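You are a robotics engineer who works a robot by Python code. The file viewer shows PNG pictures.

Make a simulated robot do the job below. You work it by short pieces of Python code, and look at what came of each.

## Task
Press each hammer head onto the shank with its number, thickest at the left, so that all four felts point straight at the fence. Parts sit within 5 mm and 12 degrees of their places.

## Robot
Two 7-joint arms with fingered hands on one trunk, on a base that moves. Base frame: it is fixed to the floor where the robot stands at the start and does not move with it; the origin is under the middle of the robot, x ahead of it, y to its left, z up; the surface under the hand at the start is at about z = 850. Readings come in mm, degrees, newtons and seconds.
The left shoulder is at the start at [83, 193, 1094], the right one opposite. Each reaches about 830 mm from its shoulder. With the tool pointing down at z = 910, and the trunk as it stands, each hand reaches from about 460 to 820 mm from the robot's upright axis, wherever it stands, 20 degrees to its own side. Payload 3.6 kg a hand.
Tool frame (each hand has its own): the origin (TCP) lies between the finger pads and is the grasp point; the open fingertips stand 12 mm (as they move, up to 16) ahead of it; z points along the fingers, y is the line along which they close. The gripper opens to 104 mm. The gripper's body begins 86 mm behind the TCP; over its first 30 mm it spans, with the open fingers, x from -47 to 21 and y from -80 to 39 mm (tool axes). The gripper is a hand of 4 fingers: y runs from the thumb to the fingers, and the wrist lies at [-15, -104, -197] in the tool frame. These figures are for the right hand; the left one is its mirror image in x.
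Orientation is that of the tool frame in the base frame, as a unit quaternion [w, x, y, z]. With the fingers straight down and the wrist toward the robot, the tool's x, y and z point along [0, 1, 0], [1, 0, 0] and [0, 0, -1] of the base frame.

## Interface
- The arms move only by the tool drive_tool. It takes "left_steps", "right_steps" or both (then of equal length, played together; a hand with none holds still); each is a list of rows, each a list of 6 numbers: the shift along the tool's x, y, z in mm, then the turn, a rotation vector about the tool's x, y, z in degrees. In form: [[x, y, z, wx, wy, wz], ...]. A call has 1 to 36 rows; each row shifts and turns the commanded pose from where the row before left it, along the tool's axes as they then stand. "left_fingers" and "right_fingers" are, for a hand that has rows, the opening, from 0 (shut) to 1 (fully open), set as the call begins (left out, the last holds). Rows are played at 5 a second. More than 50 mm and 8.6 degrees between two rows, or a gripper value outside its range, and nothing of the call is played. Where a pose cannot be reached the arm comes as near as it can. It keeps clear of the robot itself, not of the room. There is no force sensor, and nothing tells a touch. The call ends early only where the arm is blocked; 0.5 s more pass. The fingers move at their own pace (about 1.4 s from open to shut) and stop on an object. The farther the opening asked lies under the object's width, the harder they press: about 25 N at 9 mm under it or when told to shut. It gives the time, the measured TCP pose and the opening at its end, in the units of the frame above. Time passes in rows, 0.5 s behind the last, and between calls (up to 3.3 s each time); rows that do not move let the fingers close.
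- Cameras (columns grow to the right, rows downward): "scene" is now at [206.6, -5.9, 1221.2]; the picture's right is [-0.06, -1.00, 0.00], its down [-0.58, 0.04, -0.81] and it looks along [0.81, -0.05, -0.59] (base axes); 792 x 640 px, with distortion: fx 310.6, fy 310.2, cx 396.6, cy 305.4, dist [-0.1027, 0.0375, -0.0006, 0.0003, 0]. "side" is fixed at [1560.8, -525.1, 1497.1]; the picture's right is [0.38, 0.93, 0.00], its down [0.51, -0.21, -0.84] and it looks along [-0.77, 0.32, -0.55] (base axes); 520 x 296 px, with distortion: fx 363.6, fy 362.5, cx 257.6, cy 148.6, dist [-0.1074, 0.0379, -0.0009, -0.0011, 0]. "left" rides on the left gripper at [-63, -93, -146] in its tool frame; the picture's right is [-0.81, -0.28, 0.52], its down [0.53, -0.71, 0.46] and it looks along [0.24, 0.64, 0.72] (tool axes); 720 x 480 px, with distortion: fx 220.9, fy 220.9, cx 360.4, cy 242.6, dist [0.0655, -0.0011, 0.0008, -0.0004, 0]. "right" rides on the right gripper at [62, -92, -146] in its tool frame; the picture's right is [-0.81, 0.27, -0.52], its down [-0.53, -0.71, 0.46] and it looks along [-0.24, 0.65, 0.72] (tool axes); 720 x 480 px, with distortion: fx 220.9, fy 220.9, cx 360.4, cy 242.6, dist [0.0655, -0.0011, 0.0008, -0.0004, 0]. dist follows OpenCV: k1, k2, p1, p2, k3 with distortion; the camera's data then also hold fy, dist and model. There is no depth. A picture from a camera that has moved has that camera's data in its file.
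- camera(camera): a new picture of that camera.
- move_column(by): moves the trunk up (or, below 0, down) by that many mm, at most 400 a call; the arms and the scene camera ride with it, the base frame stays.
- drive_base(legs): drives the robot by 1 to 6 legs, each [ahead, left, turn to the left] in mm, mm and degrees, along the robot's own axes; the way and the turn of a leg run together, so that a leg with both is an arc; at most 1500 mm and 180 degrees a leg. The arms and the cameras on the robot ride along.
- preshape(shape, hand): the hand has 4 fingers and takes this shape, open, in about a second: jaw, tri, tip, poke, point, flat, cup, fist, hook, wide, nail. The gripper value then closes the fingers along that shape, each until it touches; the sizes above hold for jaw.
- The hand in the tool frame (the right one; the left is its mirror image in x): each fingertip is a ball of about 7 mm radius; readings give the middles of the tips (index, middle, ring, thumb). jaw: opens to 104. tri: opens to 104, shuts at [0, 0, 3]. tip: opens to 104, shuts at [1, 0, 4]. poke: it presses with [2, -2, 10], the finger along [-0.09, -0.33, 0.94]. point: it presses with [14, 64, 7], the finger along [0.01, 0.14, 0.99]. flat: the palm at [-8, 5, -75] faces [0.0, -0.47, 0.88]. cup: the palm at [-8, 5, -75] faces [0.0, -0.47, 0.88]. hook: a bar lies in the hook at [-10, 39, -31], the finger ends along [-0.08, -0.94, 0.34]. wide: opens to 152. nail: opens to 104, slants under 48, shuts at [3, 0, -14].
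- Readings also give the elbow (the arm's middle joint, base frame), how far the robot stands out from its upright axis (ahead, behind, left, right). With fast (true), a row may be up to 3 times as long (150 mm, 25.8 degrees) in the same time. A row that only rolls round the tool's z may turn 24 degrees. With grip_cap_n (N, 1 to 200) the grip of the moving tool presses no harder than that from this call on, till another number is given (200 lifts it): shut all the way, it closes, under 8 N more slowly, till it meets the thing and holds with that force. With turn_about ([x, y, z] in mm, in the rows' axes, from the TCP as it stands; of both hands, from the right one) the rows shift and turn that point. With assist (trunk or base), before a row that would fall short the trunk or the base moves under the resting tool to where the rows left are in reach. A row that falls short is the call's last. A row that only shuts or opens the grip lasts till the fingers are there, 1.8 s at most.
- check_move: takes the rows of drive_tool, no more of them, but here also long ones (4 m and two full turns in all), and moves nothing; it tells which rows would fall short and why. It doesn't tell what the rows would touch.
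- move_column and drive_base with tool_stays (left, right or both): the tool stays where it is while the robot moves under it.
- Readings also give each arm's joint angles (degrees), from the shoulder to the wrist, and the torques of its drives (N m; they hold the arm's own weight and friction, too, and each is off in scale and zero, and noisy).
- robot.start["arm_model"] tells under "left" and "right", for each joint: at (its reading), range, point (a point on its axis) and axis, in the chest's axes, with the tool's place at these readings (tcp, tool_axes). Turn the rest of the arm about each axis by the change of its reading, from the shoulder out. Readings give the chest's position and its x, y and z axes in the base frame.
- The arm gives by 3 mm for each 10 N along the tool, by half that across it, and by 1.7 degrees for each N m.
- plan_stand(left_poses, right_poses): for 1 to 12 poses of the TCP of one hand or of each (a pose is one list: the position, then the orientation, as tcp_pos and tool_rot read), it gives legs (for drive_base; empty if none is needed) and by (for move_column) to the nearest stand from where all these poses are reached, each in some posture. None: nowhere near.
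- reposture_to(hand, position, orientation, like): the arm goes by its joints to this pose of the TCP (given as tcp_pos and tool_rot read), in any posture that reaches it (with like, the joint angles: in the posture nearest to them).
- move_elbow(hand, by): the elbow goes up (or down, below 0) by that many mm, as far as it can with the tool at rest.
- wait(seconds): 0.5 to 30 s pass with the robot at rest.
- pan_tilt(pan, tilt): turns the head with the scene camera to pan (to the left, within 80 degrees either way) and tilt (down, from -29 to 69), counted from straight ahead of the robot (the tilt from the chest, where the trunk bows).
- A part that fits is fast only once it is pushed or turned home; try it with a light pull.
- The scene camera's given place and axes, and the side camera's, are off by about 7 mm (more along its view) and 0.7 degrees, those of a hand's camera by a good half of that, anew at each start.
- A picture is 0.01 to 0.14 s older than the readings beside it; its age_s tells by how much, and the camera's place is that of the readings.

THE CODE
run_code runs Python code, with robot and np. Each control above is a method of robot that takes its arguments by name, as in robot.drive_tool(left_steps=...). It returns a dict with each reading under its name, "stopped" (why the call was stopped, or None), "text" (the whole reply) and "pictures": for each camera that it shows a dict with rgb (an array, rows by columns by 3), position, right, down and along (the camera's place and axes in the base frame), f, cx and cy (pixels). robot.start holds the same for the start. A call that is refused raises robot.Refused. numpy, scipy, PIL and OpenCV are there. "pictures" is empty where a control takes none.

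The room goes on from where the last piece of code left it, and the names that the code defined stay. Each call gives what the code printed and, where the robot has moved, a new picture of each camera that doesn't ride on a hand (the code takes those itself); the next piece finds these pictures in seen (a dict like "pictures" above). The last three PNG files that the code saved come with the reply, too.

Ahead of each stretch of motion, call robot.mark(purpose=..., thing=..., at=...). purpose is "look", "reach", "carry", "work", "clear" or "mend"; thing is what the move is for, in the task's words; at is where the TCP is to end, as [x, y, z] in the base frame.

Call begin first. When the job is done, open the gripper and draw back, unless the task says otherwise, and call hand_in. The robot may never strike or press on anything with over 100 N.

Request:
begin()

```text
The code runs in /workdir/runs/start0.
time: 0.0
left_tcp_pos: [571.9, 138.7, 1046.0]
left_tool_rot: [0.0, 0.707, 0.708, -0.001]
left_finger_gap: 103.9
left_shape: jaw
left_fingertips: [[-6.3, 58.0, 3.7], [11.0, 59.0, 4.1], [27.5, 60.0, 0.1], [-0.4, -58.6, 1.2]]
left_joint angles: [105.8, 27.5, -35.8, 104.3, 45.6, -115.2, 43.0]
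left_joint torques: [13.28, -0.15, 2.68, 0.7, -0.24, 0.78, -0.06]
left_elbow: [363.4, 321.9, 1033.9]
right_tcp_pos: [439.7, -263.6, 1089.4]
right_tool_rot: [0.0, 0.707, 0.707, 0.0]
right_finger_gap: 103.7
right_shape: jaw
right_fingertips: [[5.9, 58.5, 3.1], [-11.3, 58.2, 4.2], [-28.2, 58.1, 0.0], [-0.3, -59.2, 2.2]]
right_joint angles: [35.6, 122.9, 22.1, 125.2, 104.1, -61.7, 47.6]
right_joint torques: [5.0, 8.31, 5.38, -2.96, -0.49, 0.42, 0.15]
right_elbow: [99.6, -447.5, 1272.0]
trunk travel left (down, up): [-325.0, 211.0]
robot x, y, heading: [1.5, -2.7, 0.0]
stands out: [648.0, 279.0, 397.0, 528.0]
chest position: [66.1, 0.8, 1104.7]
chest axes: [[0.8388, 0.0, -0.5444], [0.0, 1.0, 0.0], [0.5444, 0.0, 0.8388]]
head pan, tilt: [-3.6, 35.9]
at 0 s; pictures: scene, side
```

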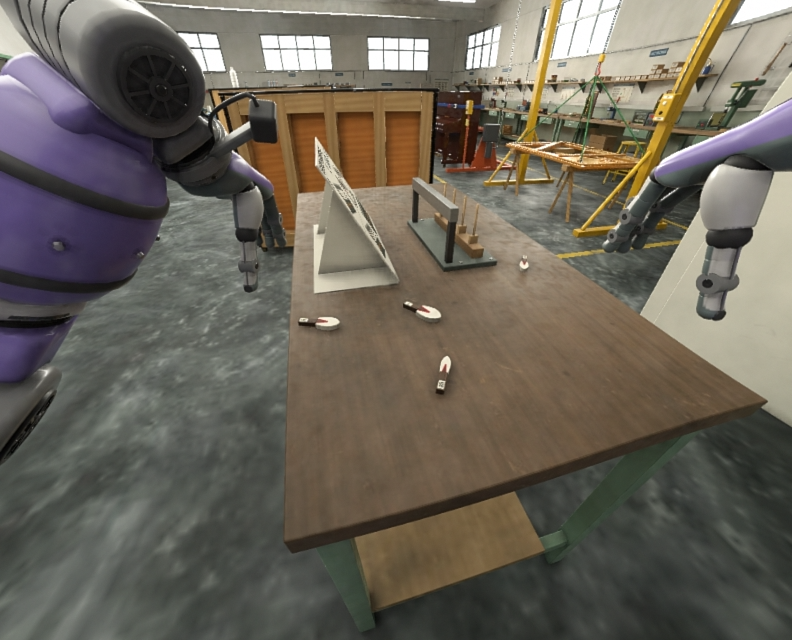

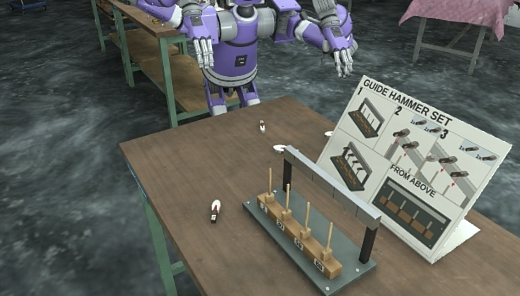

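```python
import numpy as np, cv2
from PIL import Image
print(robot.start.keys())
for k,v in robot.start['pictures'].items():
    print(k,{a:(b if a!='rgb' else b.shape) for a,b in v.items()})
print(robot.start['arm_model'])
def crop(p,box,s,name):
    im=Image.fromarray(p['rgb'] if isinstance(p,dict) else p).crop(box)
    im=im.resize((int(im.width*s),int(im.height*s)),Image.LANCZOS); im.save(name)
P=robot.start['pictures']
crop(P['side'],(310,65,520,275),5,'a.png')
crop(P['side'],(190,110,400,296),5,'b.png')
crop(P['scene'],(280,130,560,410),4,'c.png')
```

```text
dict_keys(['stopped', 'text', 'time', 'left_tcp_pos', 'left_tool_rot', 'left_finger_gap', 'left_shape', 'left_fingertips', 'left_joint angles', 'left_joint torques', 'left_elbow', 'right_tcp_pos', 'right_tool_rot', 'right_finger_gap', 'right_shape', 'right_fingertips', 'right_joint angles', 'right_joint torques', 'right_elbow', 'trunk travel left (down, up)', 'robot x, y, heading', 'stands out', 'chest position', 'chest axes', 'head pan, tilt', 'pictures', 'arm_model'])
scene {'position': array([ 206.6,   -5.9, 1221.2]), 'right': array([-0.0626, -0.998 ,  0.    ]), 'down': array([-0.5849,  0.0367, -0.8103]), 'along': array([ 0.8087, -0.0507, -0.586 ]), 'f': 310.6, 'cx': 396.6, 'cy': 305.4, 'fy': 310.2, 'dist': array([-0.1027,  0.0375, -0.0006,  0.0003,  0.    ]), 'model': 'radial', 'age_s': 0.039, 'rgb': (640, 792, 3)}
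right {'position': array([ 346.8, -200.4, 1234.4]), 'right': array([ 0.2753, -0.8108,  0.5166]), 'down': array([-0.7126, -0.5327, -0.4565]), 'along': array([ 0.6453, -0.2425, -0.7245]), 'f': 220.9, 'cx': 360.4, 'cy': 242.6, 'fy': 220.9, 'dist': array([ 0.0655, -0.0011,  0.0008, -0.0004,  0.    ]), 'model': 'radial', 'age_s': 0.025, 'rgb': (480, 720, 3)}
left {'position': array([ 478.4,   78.1, 1191.5]), 'right': array([-0.2752, -0.8102, -0.5174]), 'down': array([-0.7138,  0.5328, -0.4546]), 'along': array([ 0.6441,  0.2442, -0.725 ]), 'f': 220.9, 'cx': 360.4, 'cy': 242.6, 'fy': 220.9, 'dist': array([ 0.0655, -0.0011,  0.0008, -0.0004,  0.    ]), 'model': 'radial', 'age_s': 0.026, 'rgb': (480, 720, 3)}
side {'position': array([1560.8, -525.1, 1497.1]), 'right': array([0.379 , 0.9254, 0.    ]), 'down': array([ 0.506 , -0.2072, -0.8372]), 'along': array([-0.7748,  0.3173, -0.5468]), 'f': 363.6, 'cx': 257.6, 'cy': 148.6, 'fy': 362.5, 'dist': array([-0.1074,  0.0379, -0.0009, -0.0011,  0.    ]), 'model': 'radial', 'age_s': 0.032, 'rgb': (296, 520, 3)}
{'left': {'at': [105.79, 27.53, -35.8, 104.32, 45.56, -115.17, 42.97], 'range': [[-66.0, 170.0], [-23.0, 147.0], [-147.0, 147.0], [2.0, 144.0], [-164.0, 164.0], [-115.0, 115.0], [-172.0, 172.0]], 'point': [[20.0, 124.6, 0.0], [20.0, 192.6, 0.0], [99.9, 235.9, 22.6], [287.4, 321.7, 100.2], [295.8, 274.2, 183.9], [262.0, 153.3, 334.3], [313.7, 153.4, 315.5]], 'axis': [[0.0, -1.0, 0.0], [-0.2721, 0.0, 0.9623], [-0.8533, -0.4623, -0.2413], [0.5199, -0.7192, -0.4609], [0.1728, 0.6169, -0.7678], [-0.2333, -0.7317, -0.6404], [-0.9396, -0.0001, 0.3424]], 'slides': [False, False, False, False, False, False, False], 'tcp': [457.0, 138.4, 225.7], 'tool_axes': [[-0.0001, 1.0, 0.0], [0.8389, 0.0001, 0.5443], [0.5443, 0.0, -0.8389]]}, 'right':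 {'at': [35.57, 122.89, 22.08, 125.18, 104.08, -61.72, 47.63], 'range': [[-66.0, 170.0], [-23.0, 147.0], [-147.0, 147.0], [2.0, 144.0], [-164.0, 164.0], [-115.0, 115.0], [-172.0, 172.0]], 'point': [[20.0, -124.6, 0.0], [20.0, -192.6, 0.0], [-9.6, -271.2, 41.3], [-61.9, -448.7, 161.0], [-0.2, -405.3, 221.4], [126.8, -277.8, 298.9], [178.4, -277.8, 280.1]], 'axis': [[0.0, -1.0, 0.0], [-0.8134, 0.0, -0.5817], [-0.3159, -0.8397, 0.4417], [-0.7584, 0.5032, 0.4143], [0.648, 0.6506, 0.3959], [0.2527, -0.674, 0.6941], [0.9398, 0.0003, -0.3419]], 'slides': [False, False, False, False, False, False, False], 'tcp': [321.8, -262.8, 190.4], 'tool_axes': [[-0.0002, 1.0, 0.0002], [0.8386, 0.0001, 0.5448], [0.5448, 0.0003, -0.8386]]}}
at 0 s; pictures: a.png, b.png, c.png
```

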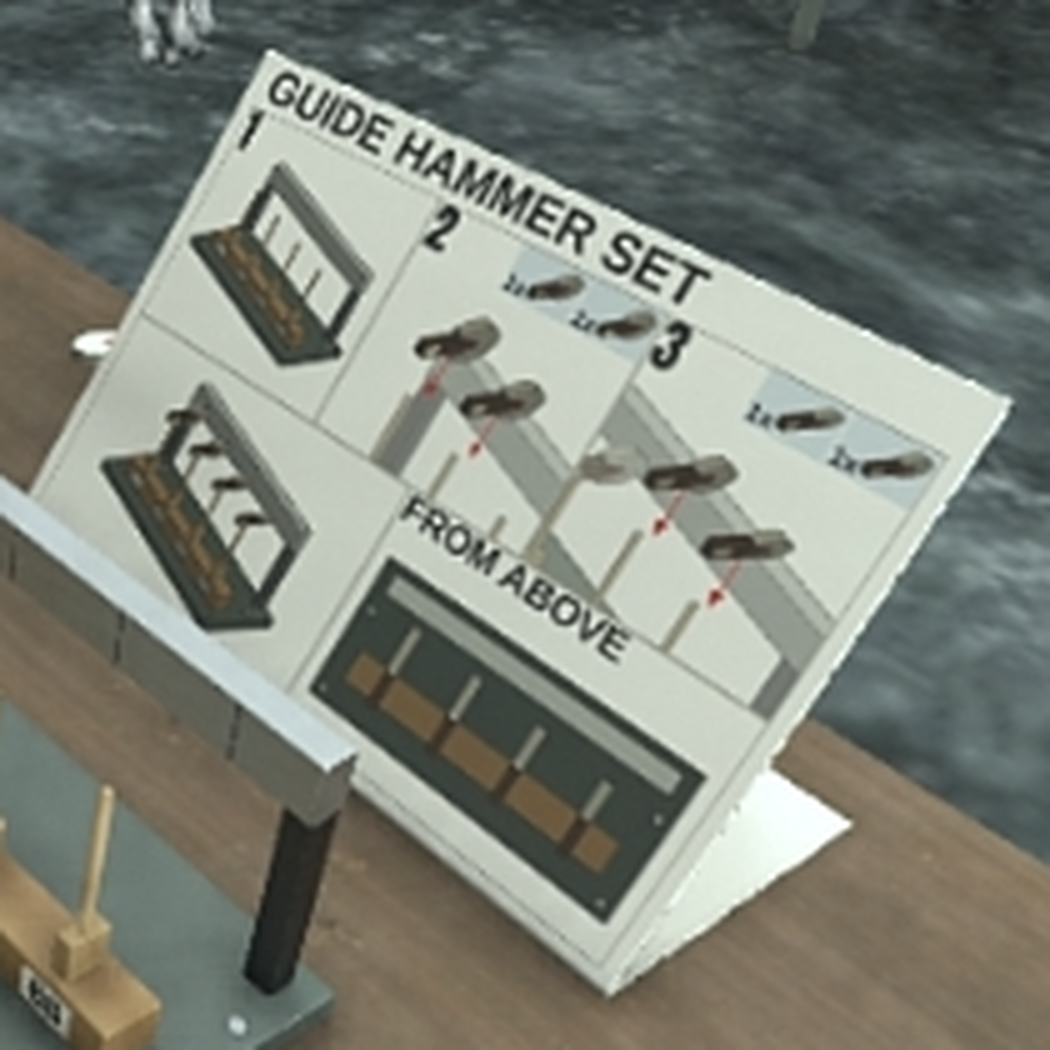

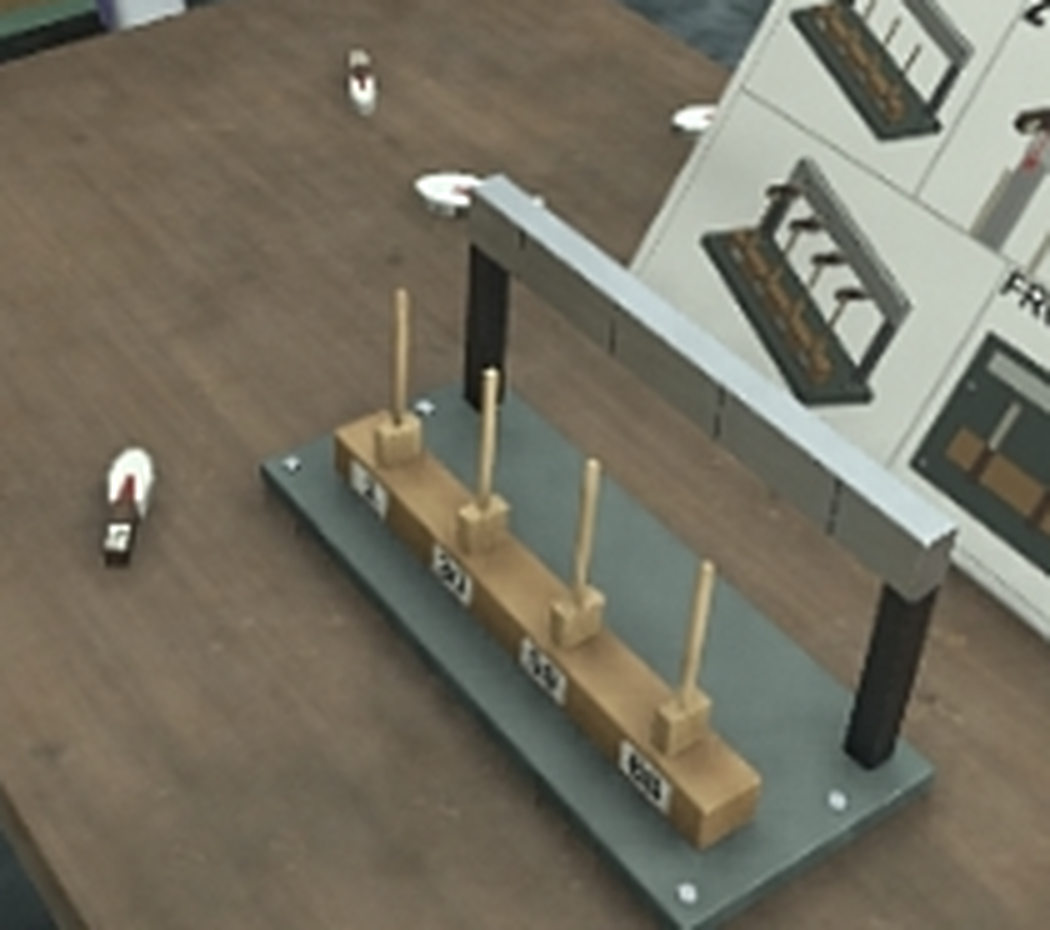

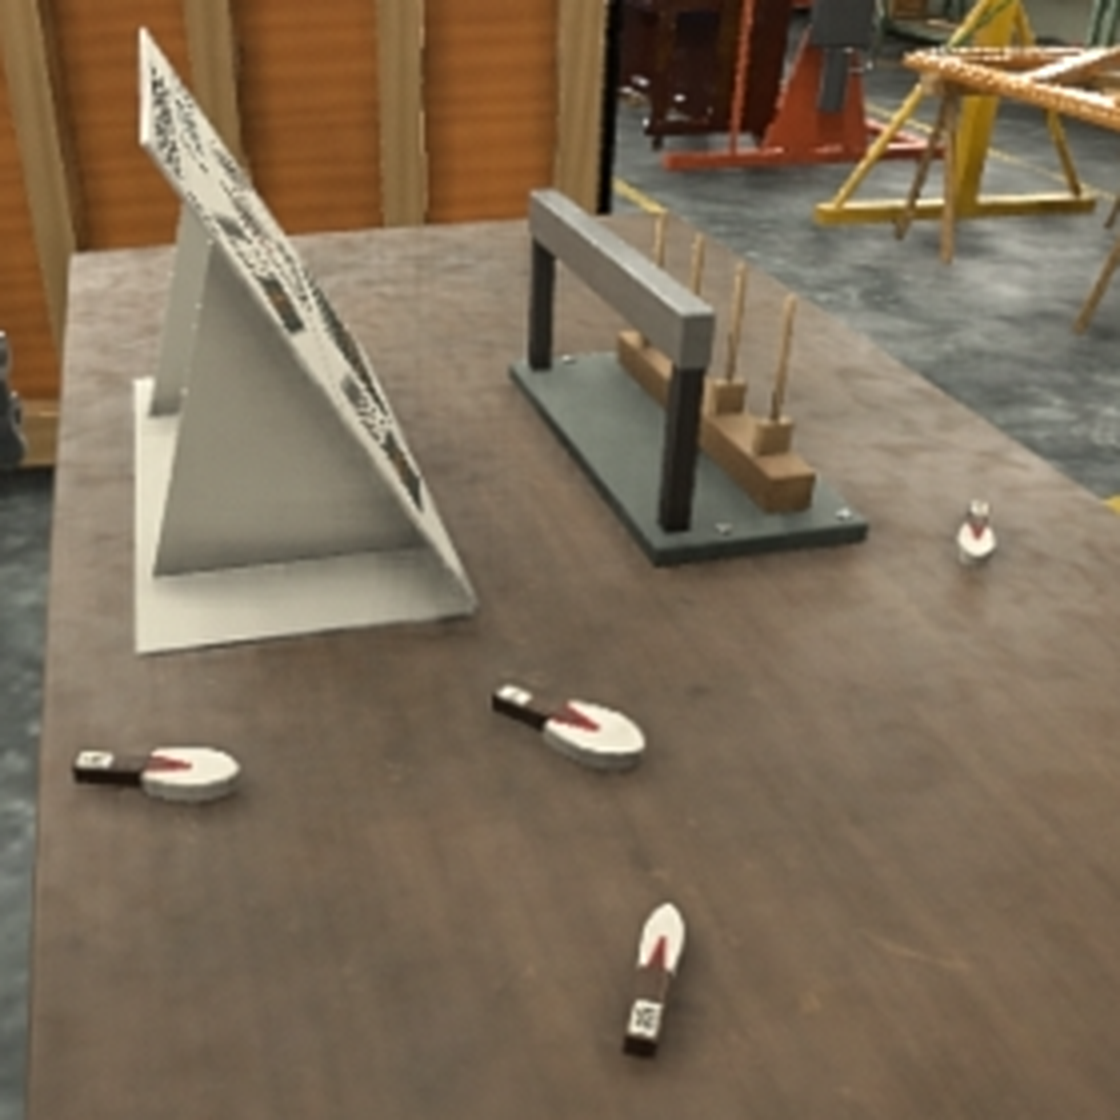

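```python
def ray(p,u,v):
    K=np.array([[p['f'],0,p['cx']],[0,p.get('fy',p['f']),p['cy']],[0,0,1.]])
    n=cv2.undistortPointsIter(np.array([[[u,v]]],float),K,np.array(p['dist'],float),None,None,(3,100,1e-10))[0,0]
    d=n[0]*np.array(p['right'])+n[1]*np.array(p['down'])+np.array(p['along'])
    return np.array(p['position'],float),d/np.linalg.norm(d)
def onz(p,u,v,z):
    o,d=ray(p,u,v); return o+d*(z-o[2])/d[2]
def proj(p,X):
    X=np.atleast_2d(np.array(X,float))-np.array(p['position'])
    R=np.array([p['right'],p['down'],p['along']]); c=X@R.T
    K=np.array([[p['f'],0,p['cx']],[0,p.get('fy',p['f']),p['cy']],[0,0,1.]])
    return cv2.projectPoints(c,np.zeros(3),np.zeros(3),K,np.array(p['dist'],float))[0][:,0]
def tri(obs):
    A=np.zeros((3,3));b=np.zeros(3);rs=[]
    for p,u,v in obs:
        o,d=ray(p,u,v);M=np.eye(3)-np.outer(d,d);A+=M;b+=M@o;rs.append((o,M))
    X=np.linalg.solve(A,b);return X,[float(np.linalg.norm(M@(X-o))) for o,M in rs]
np.set_printoptions(precision=1,suppress=True)
S=P['scene'];D=P['side']
for n,(u,v) in dict(c1=(284,542),c2=(767,402),c3=(298,193),c4=(445,183),hA=(443,375),hB=(422,311),hC=(320,323),hD=(523,263),j1=(444,270),j2=(496,263),j3=(408,222),card1=(314,293),card2=(399,283)).items():
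    print(n,onz(S,u,v,850))
sh=[((477.5,204),(270.4,167.6)),((465,196),(288,183.8)),((454.5,188.5),(308.4,201.8)),((445.2,183),(331.4,222.4))]
for a,b in sh: print(tri([(S,*a),(D,*b)]))
print(tri([(S,284,542),(D,283,95)]),tri([(S,767,402),(D,120,145)]))
crop(P['left'],(0,0,720,480),2,'a.png');crop(P['right'],(0,0,720,480),2,'b.png')
```

```text
c1 [313.5 102.8 850. ]
c2 [ 437.7 -573.7  850. ]
c3 [1565.   331.7  850. ]
c4 [1678.  -324.2  850. ]
hA [528.5 -98.8 850. ]
hB [696.7 -87.3 850. ]
hC [670.8 111.  850. ]
hD [ 884.3 -373.9  850. ]
j1 [ 858.4 -162.2  850. ]
j2 [ 887.4 -302.7  850. ]
j3 [1183.4 -104.6  850. ]
card1 [776.1 138.5 850. ]
card2 [805.1 -48.9 850. ]
(array([ 929.3, -239.8,  990.4]), [5.540008233055217, 5.5400082330551195])
(array([ 999.6, -227.6,  989.4]), [5.054648878051996, 5.0546488780519425])
(array([1071.1, -215.6,  989.9]), [5.382552406213993, 5.382552406213983])
(array([1140.9, -202.9,  988. ]), [5.983915313933212, 5.9839153139331325])
(array([311.8, 101.2, 855.8]), [0.09393025893576945, 0.09393025893576921]) (array([ 438.9, -570.7,  847.7]), [3.873644017325002, 3.8736440173250943])
at 0 s; pictures: a.png, b.png
```

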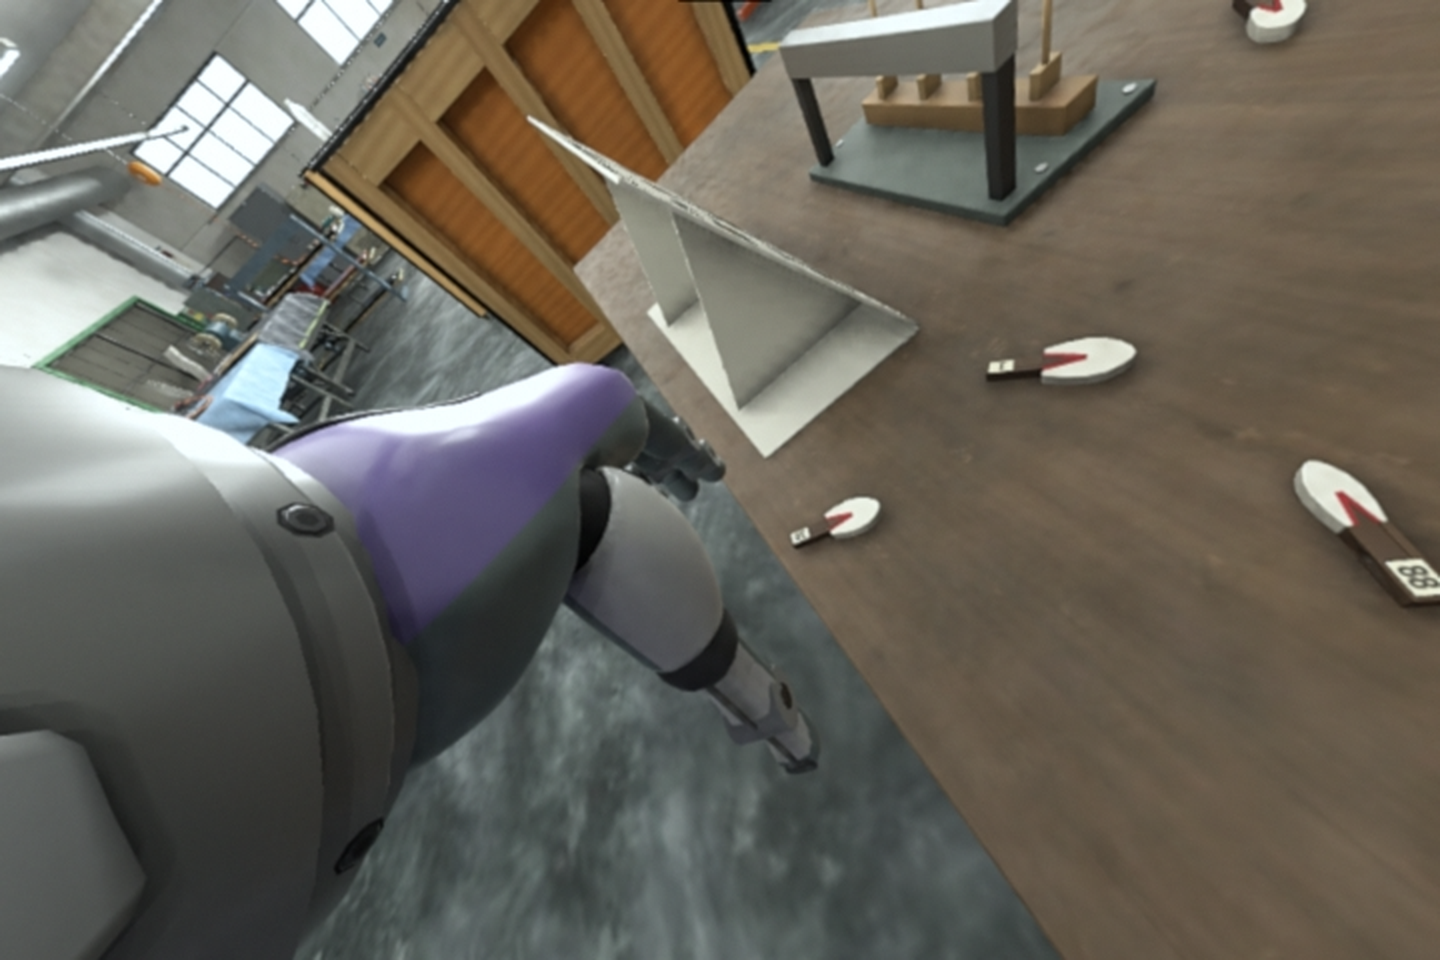

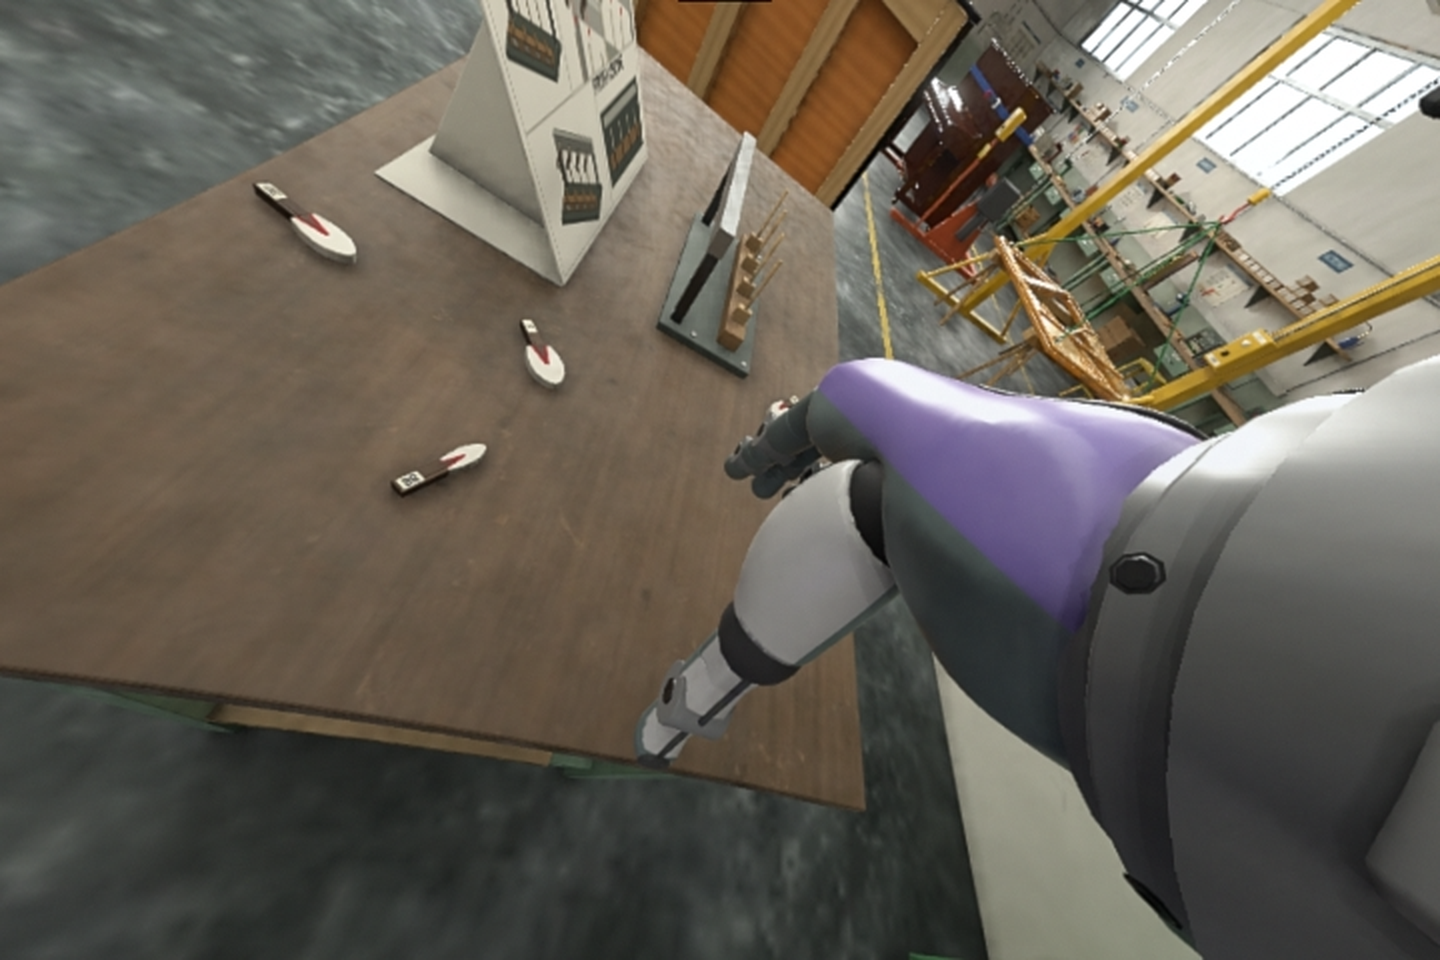

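```python
H=dict(A=[528.5,-98.8,856],B=[690,-87.3,856],C=[665,109,856],D=[874,-368,856])
def montage(items,name,size=360,cols=4):
    ims=[]
    for p,c,r in items:
        c=np.array(c,float)
        s=size/(2*r)
        M=np.array([[s,0,size/2-s*c[0]],[0,s,size/2-s*c[1]]])
        ims.append(cv2.warpAffine(p['rgb'],M,(size,size),flags=cv2.INTER_LANCZOS4))
    while len(ims)%cols: ims.append(np.zeros_like(ims[0]))
    Image.fromarray(np.vstack([np.hstack(ims[i:i+cols]) for i in range(0,len(ims),cols)])).save(name)
it=[]
for cam in ['scene','left','right','side']:
    for k in H:
        it.append((P[cam],proj(P[cam],H[k])[0],{'scene':26,'left':48,'right':36,'side':16}[cam]))
montage(it,'a.png',380)
crop(P['side'],(385,95,505,200),11,'b.png')
crop(P['side'],(320,135,450,260),10,'c.png')
```

```text
at 0 s; pictures: a.png, b.png, c.png
```

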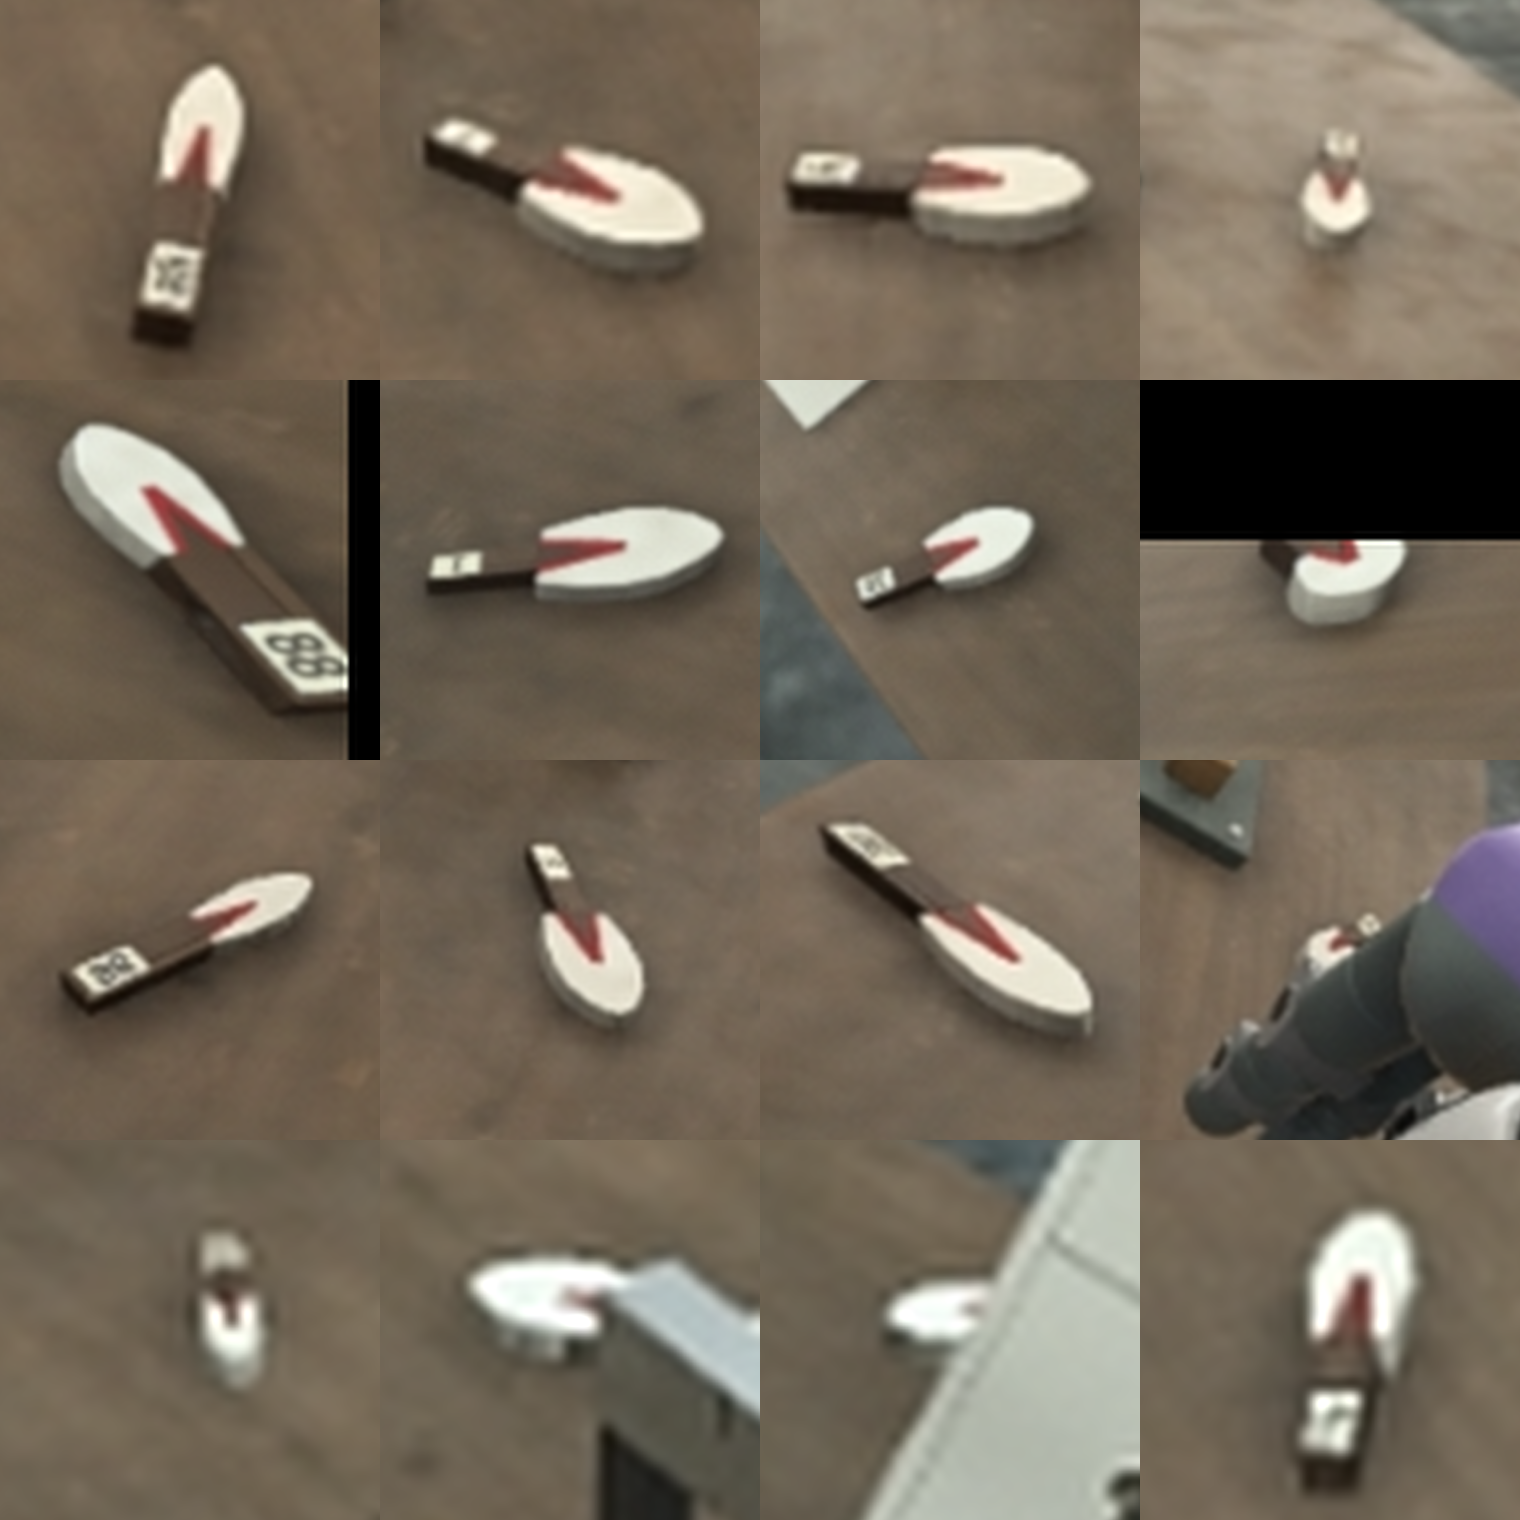

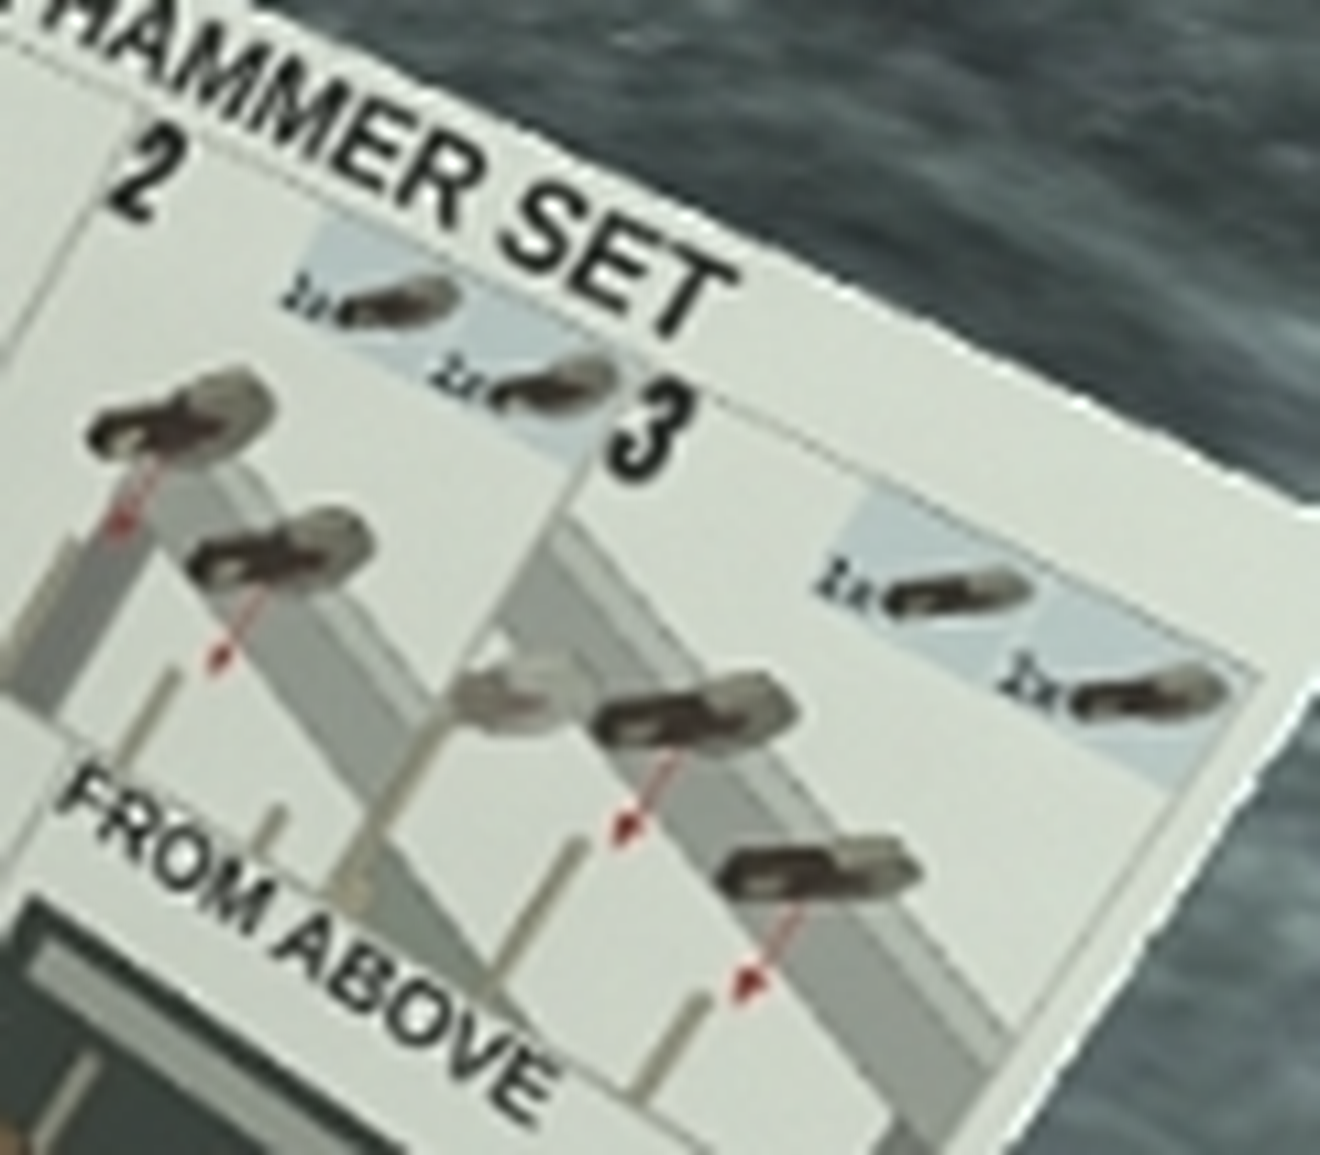

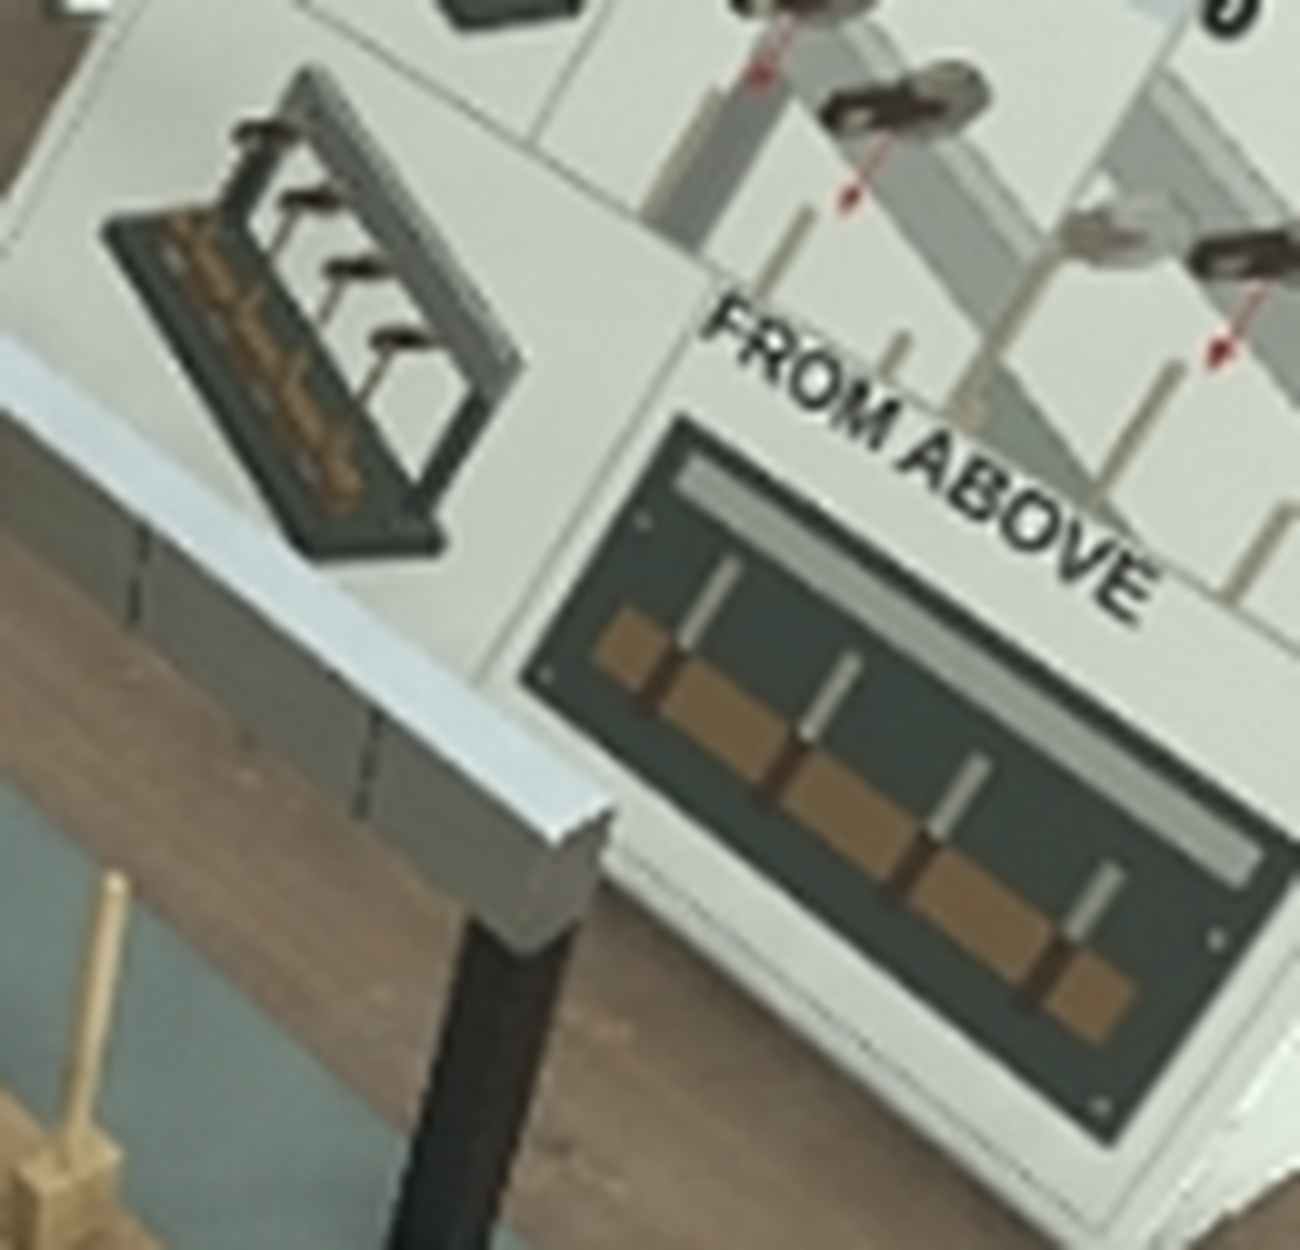

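```python
def enh(p,g=0.5,hi=140):
    q=dict(p); q['rgb']=(np.clip(p['rgb']/hi,0,1)**g*255).astype(np.uint8); return q
it=[(enh(P['left'],.8,110),proj(P['left'],[515,-97,856])[0],30),
(enh(P['right'],.8,110),proj(P['right'],[515,-97,856])[0],20),
(enh(P['scene'],.8,110),proj(P['scene'],[700,-72,856])[0],14),
(enh(P['left'],.8,110),proj(P['left'],[700,-72,856])[0],22),
(enh(P['scene'],.8,110),proj(P['scene'],[665,125,856])[0],14),
(enh(P['left'],.8,110),proj(P['left'],[665,125,856])[0],18),
(enh(P['right'],.8,110),proj(P['right'],[665,125,856])[0],20),
(enh(P['right'],.8,110),proj(P['right'],[700,-72,856])[0],14),
(enh(P['side'],.8,140),proj(P['side'],[890,-378,856])[0],12),
]
montage(it,'a.png',480,3)
```

```text
at 0 s; pictures: a.png
```

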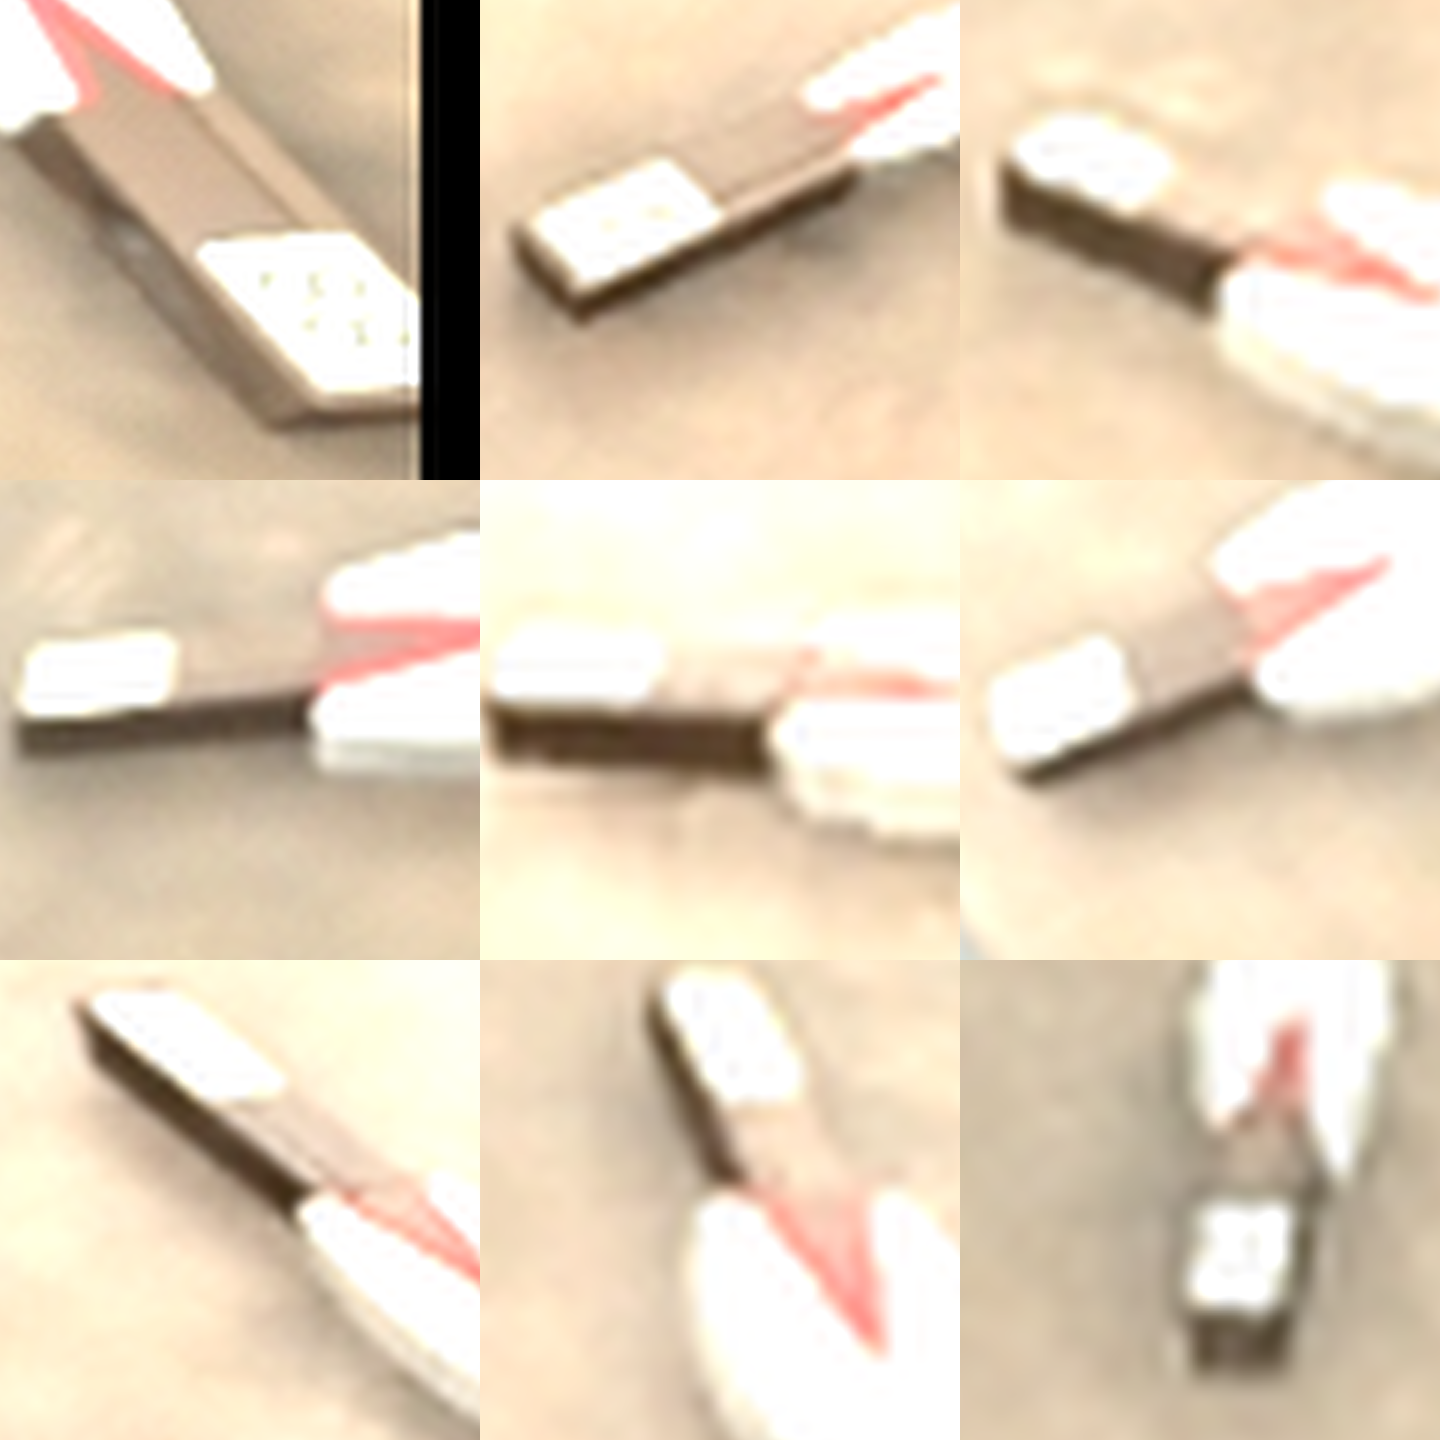

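```python
crop(S,(560,80,792,480),3.2,'a.png')
crop(P['right'],(400,0,720,480),2.6,'b.png')
for uv in [(640,308),(700,240),(770,407),(791,428)]: print('S',uv,onz(S,*uv,0))
for uv in [(467,330),(493,478)]: print('R',uv,onz(P['right'],*uv,0))
for uv in [(368,628),(548,556),(563,556)]: print('legs',onz(S,*uv,0))
crop(D,(0,0,520,296),3,'c.png')
```

```text
S (640, 308) [ 1752.9 -1806.8     0. ]
S (700, 240) [ 2855.5 -3348.5     0. ]
S (770, 407) [  940.4 -1856.4     0. ]
S (791, 428) [  838.1 -1821.3     0. ]
R (467, 330) [ 1285.9 -1759.6     0. ]
R (493, 478) [  482.4 -1893.4     0. ]
legs [336.9  67.5   0. ]
legs [ 462.1 -517.7    0. ]
legs [ 458. -567.    0.]
at 0 s; pictures: a.png, b.png, c.png
```

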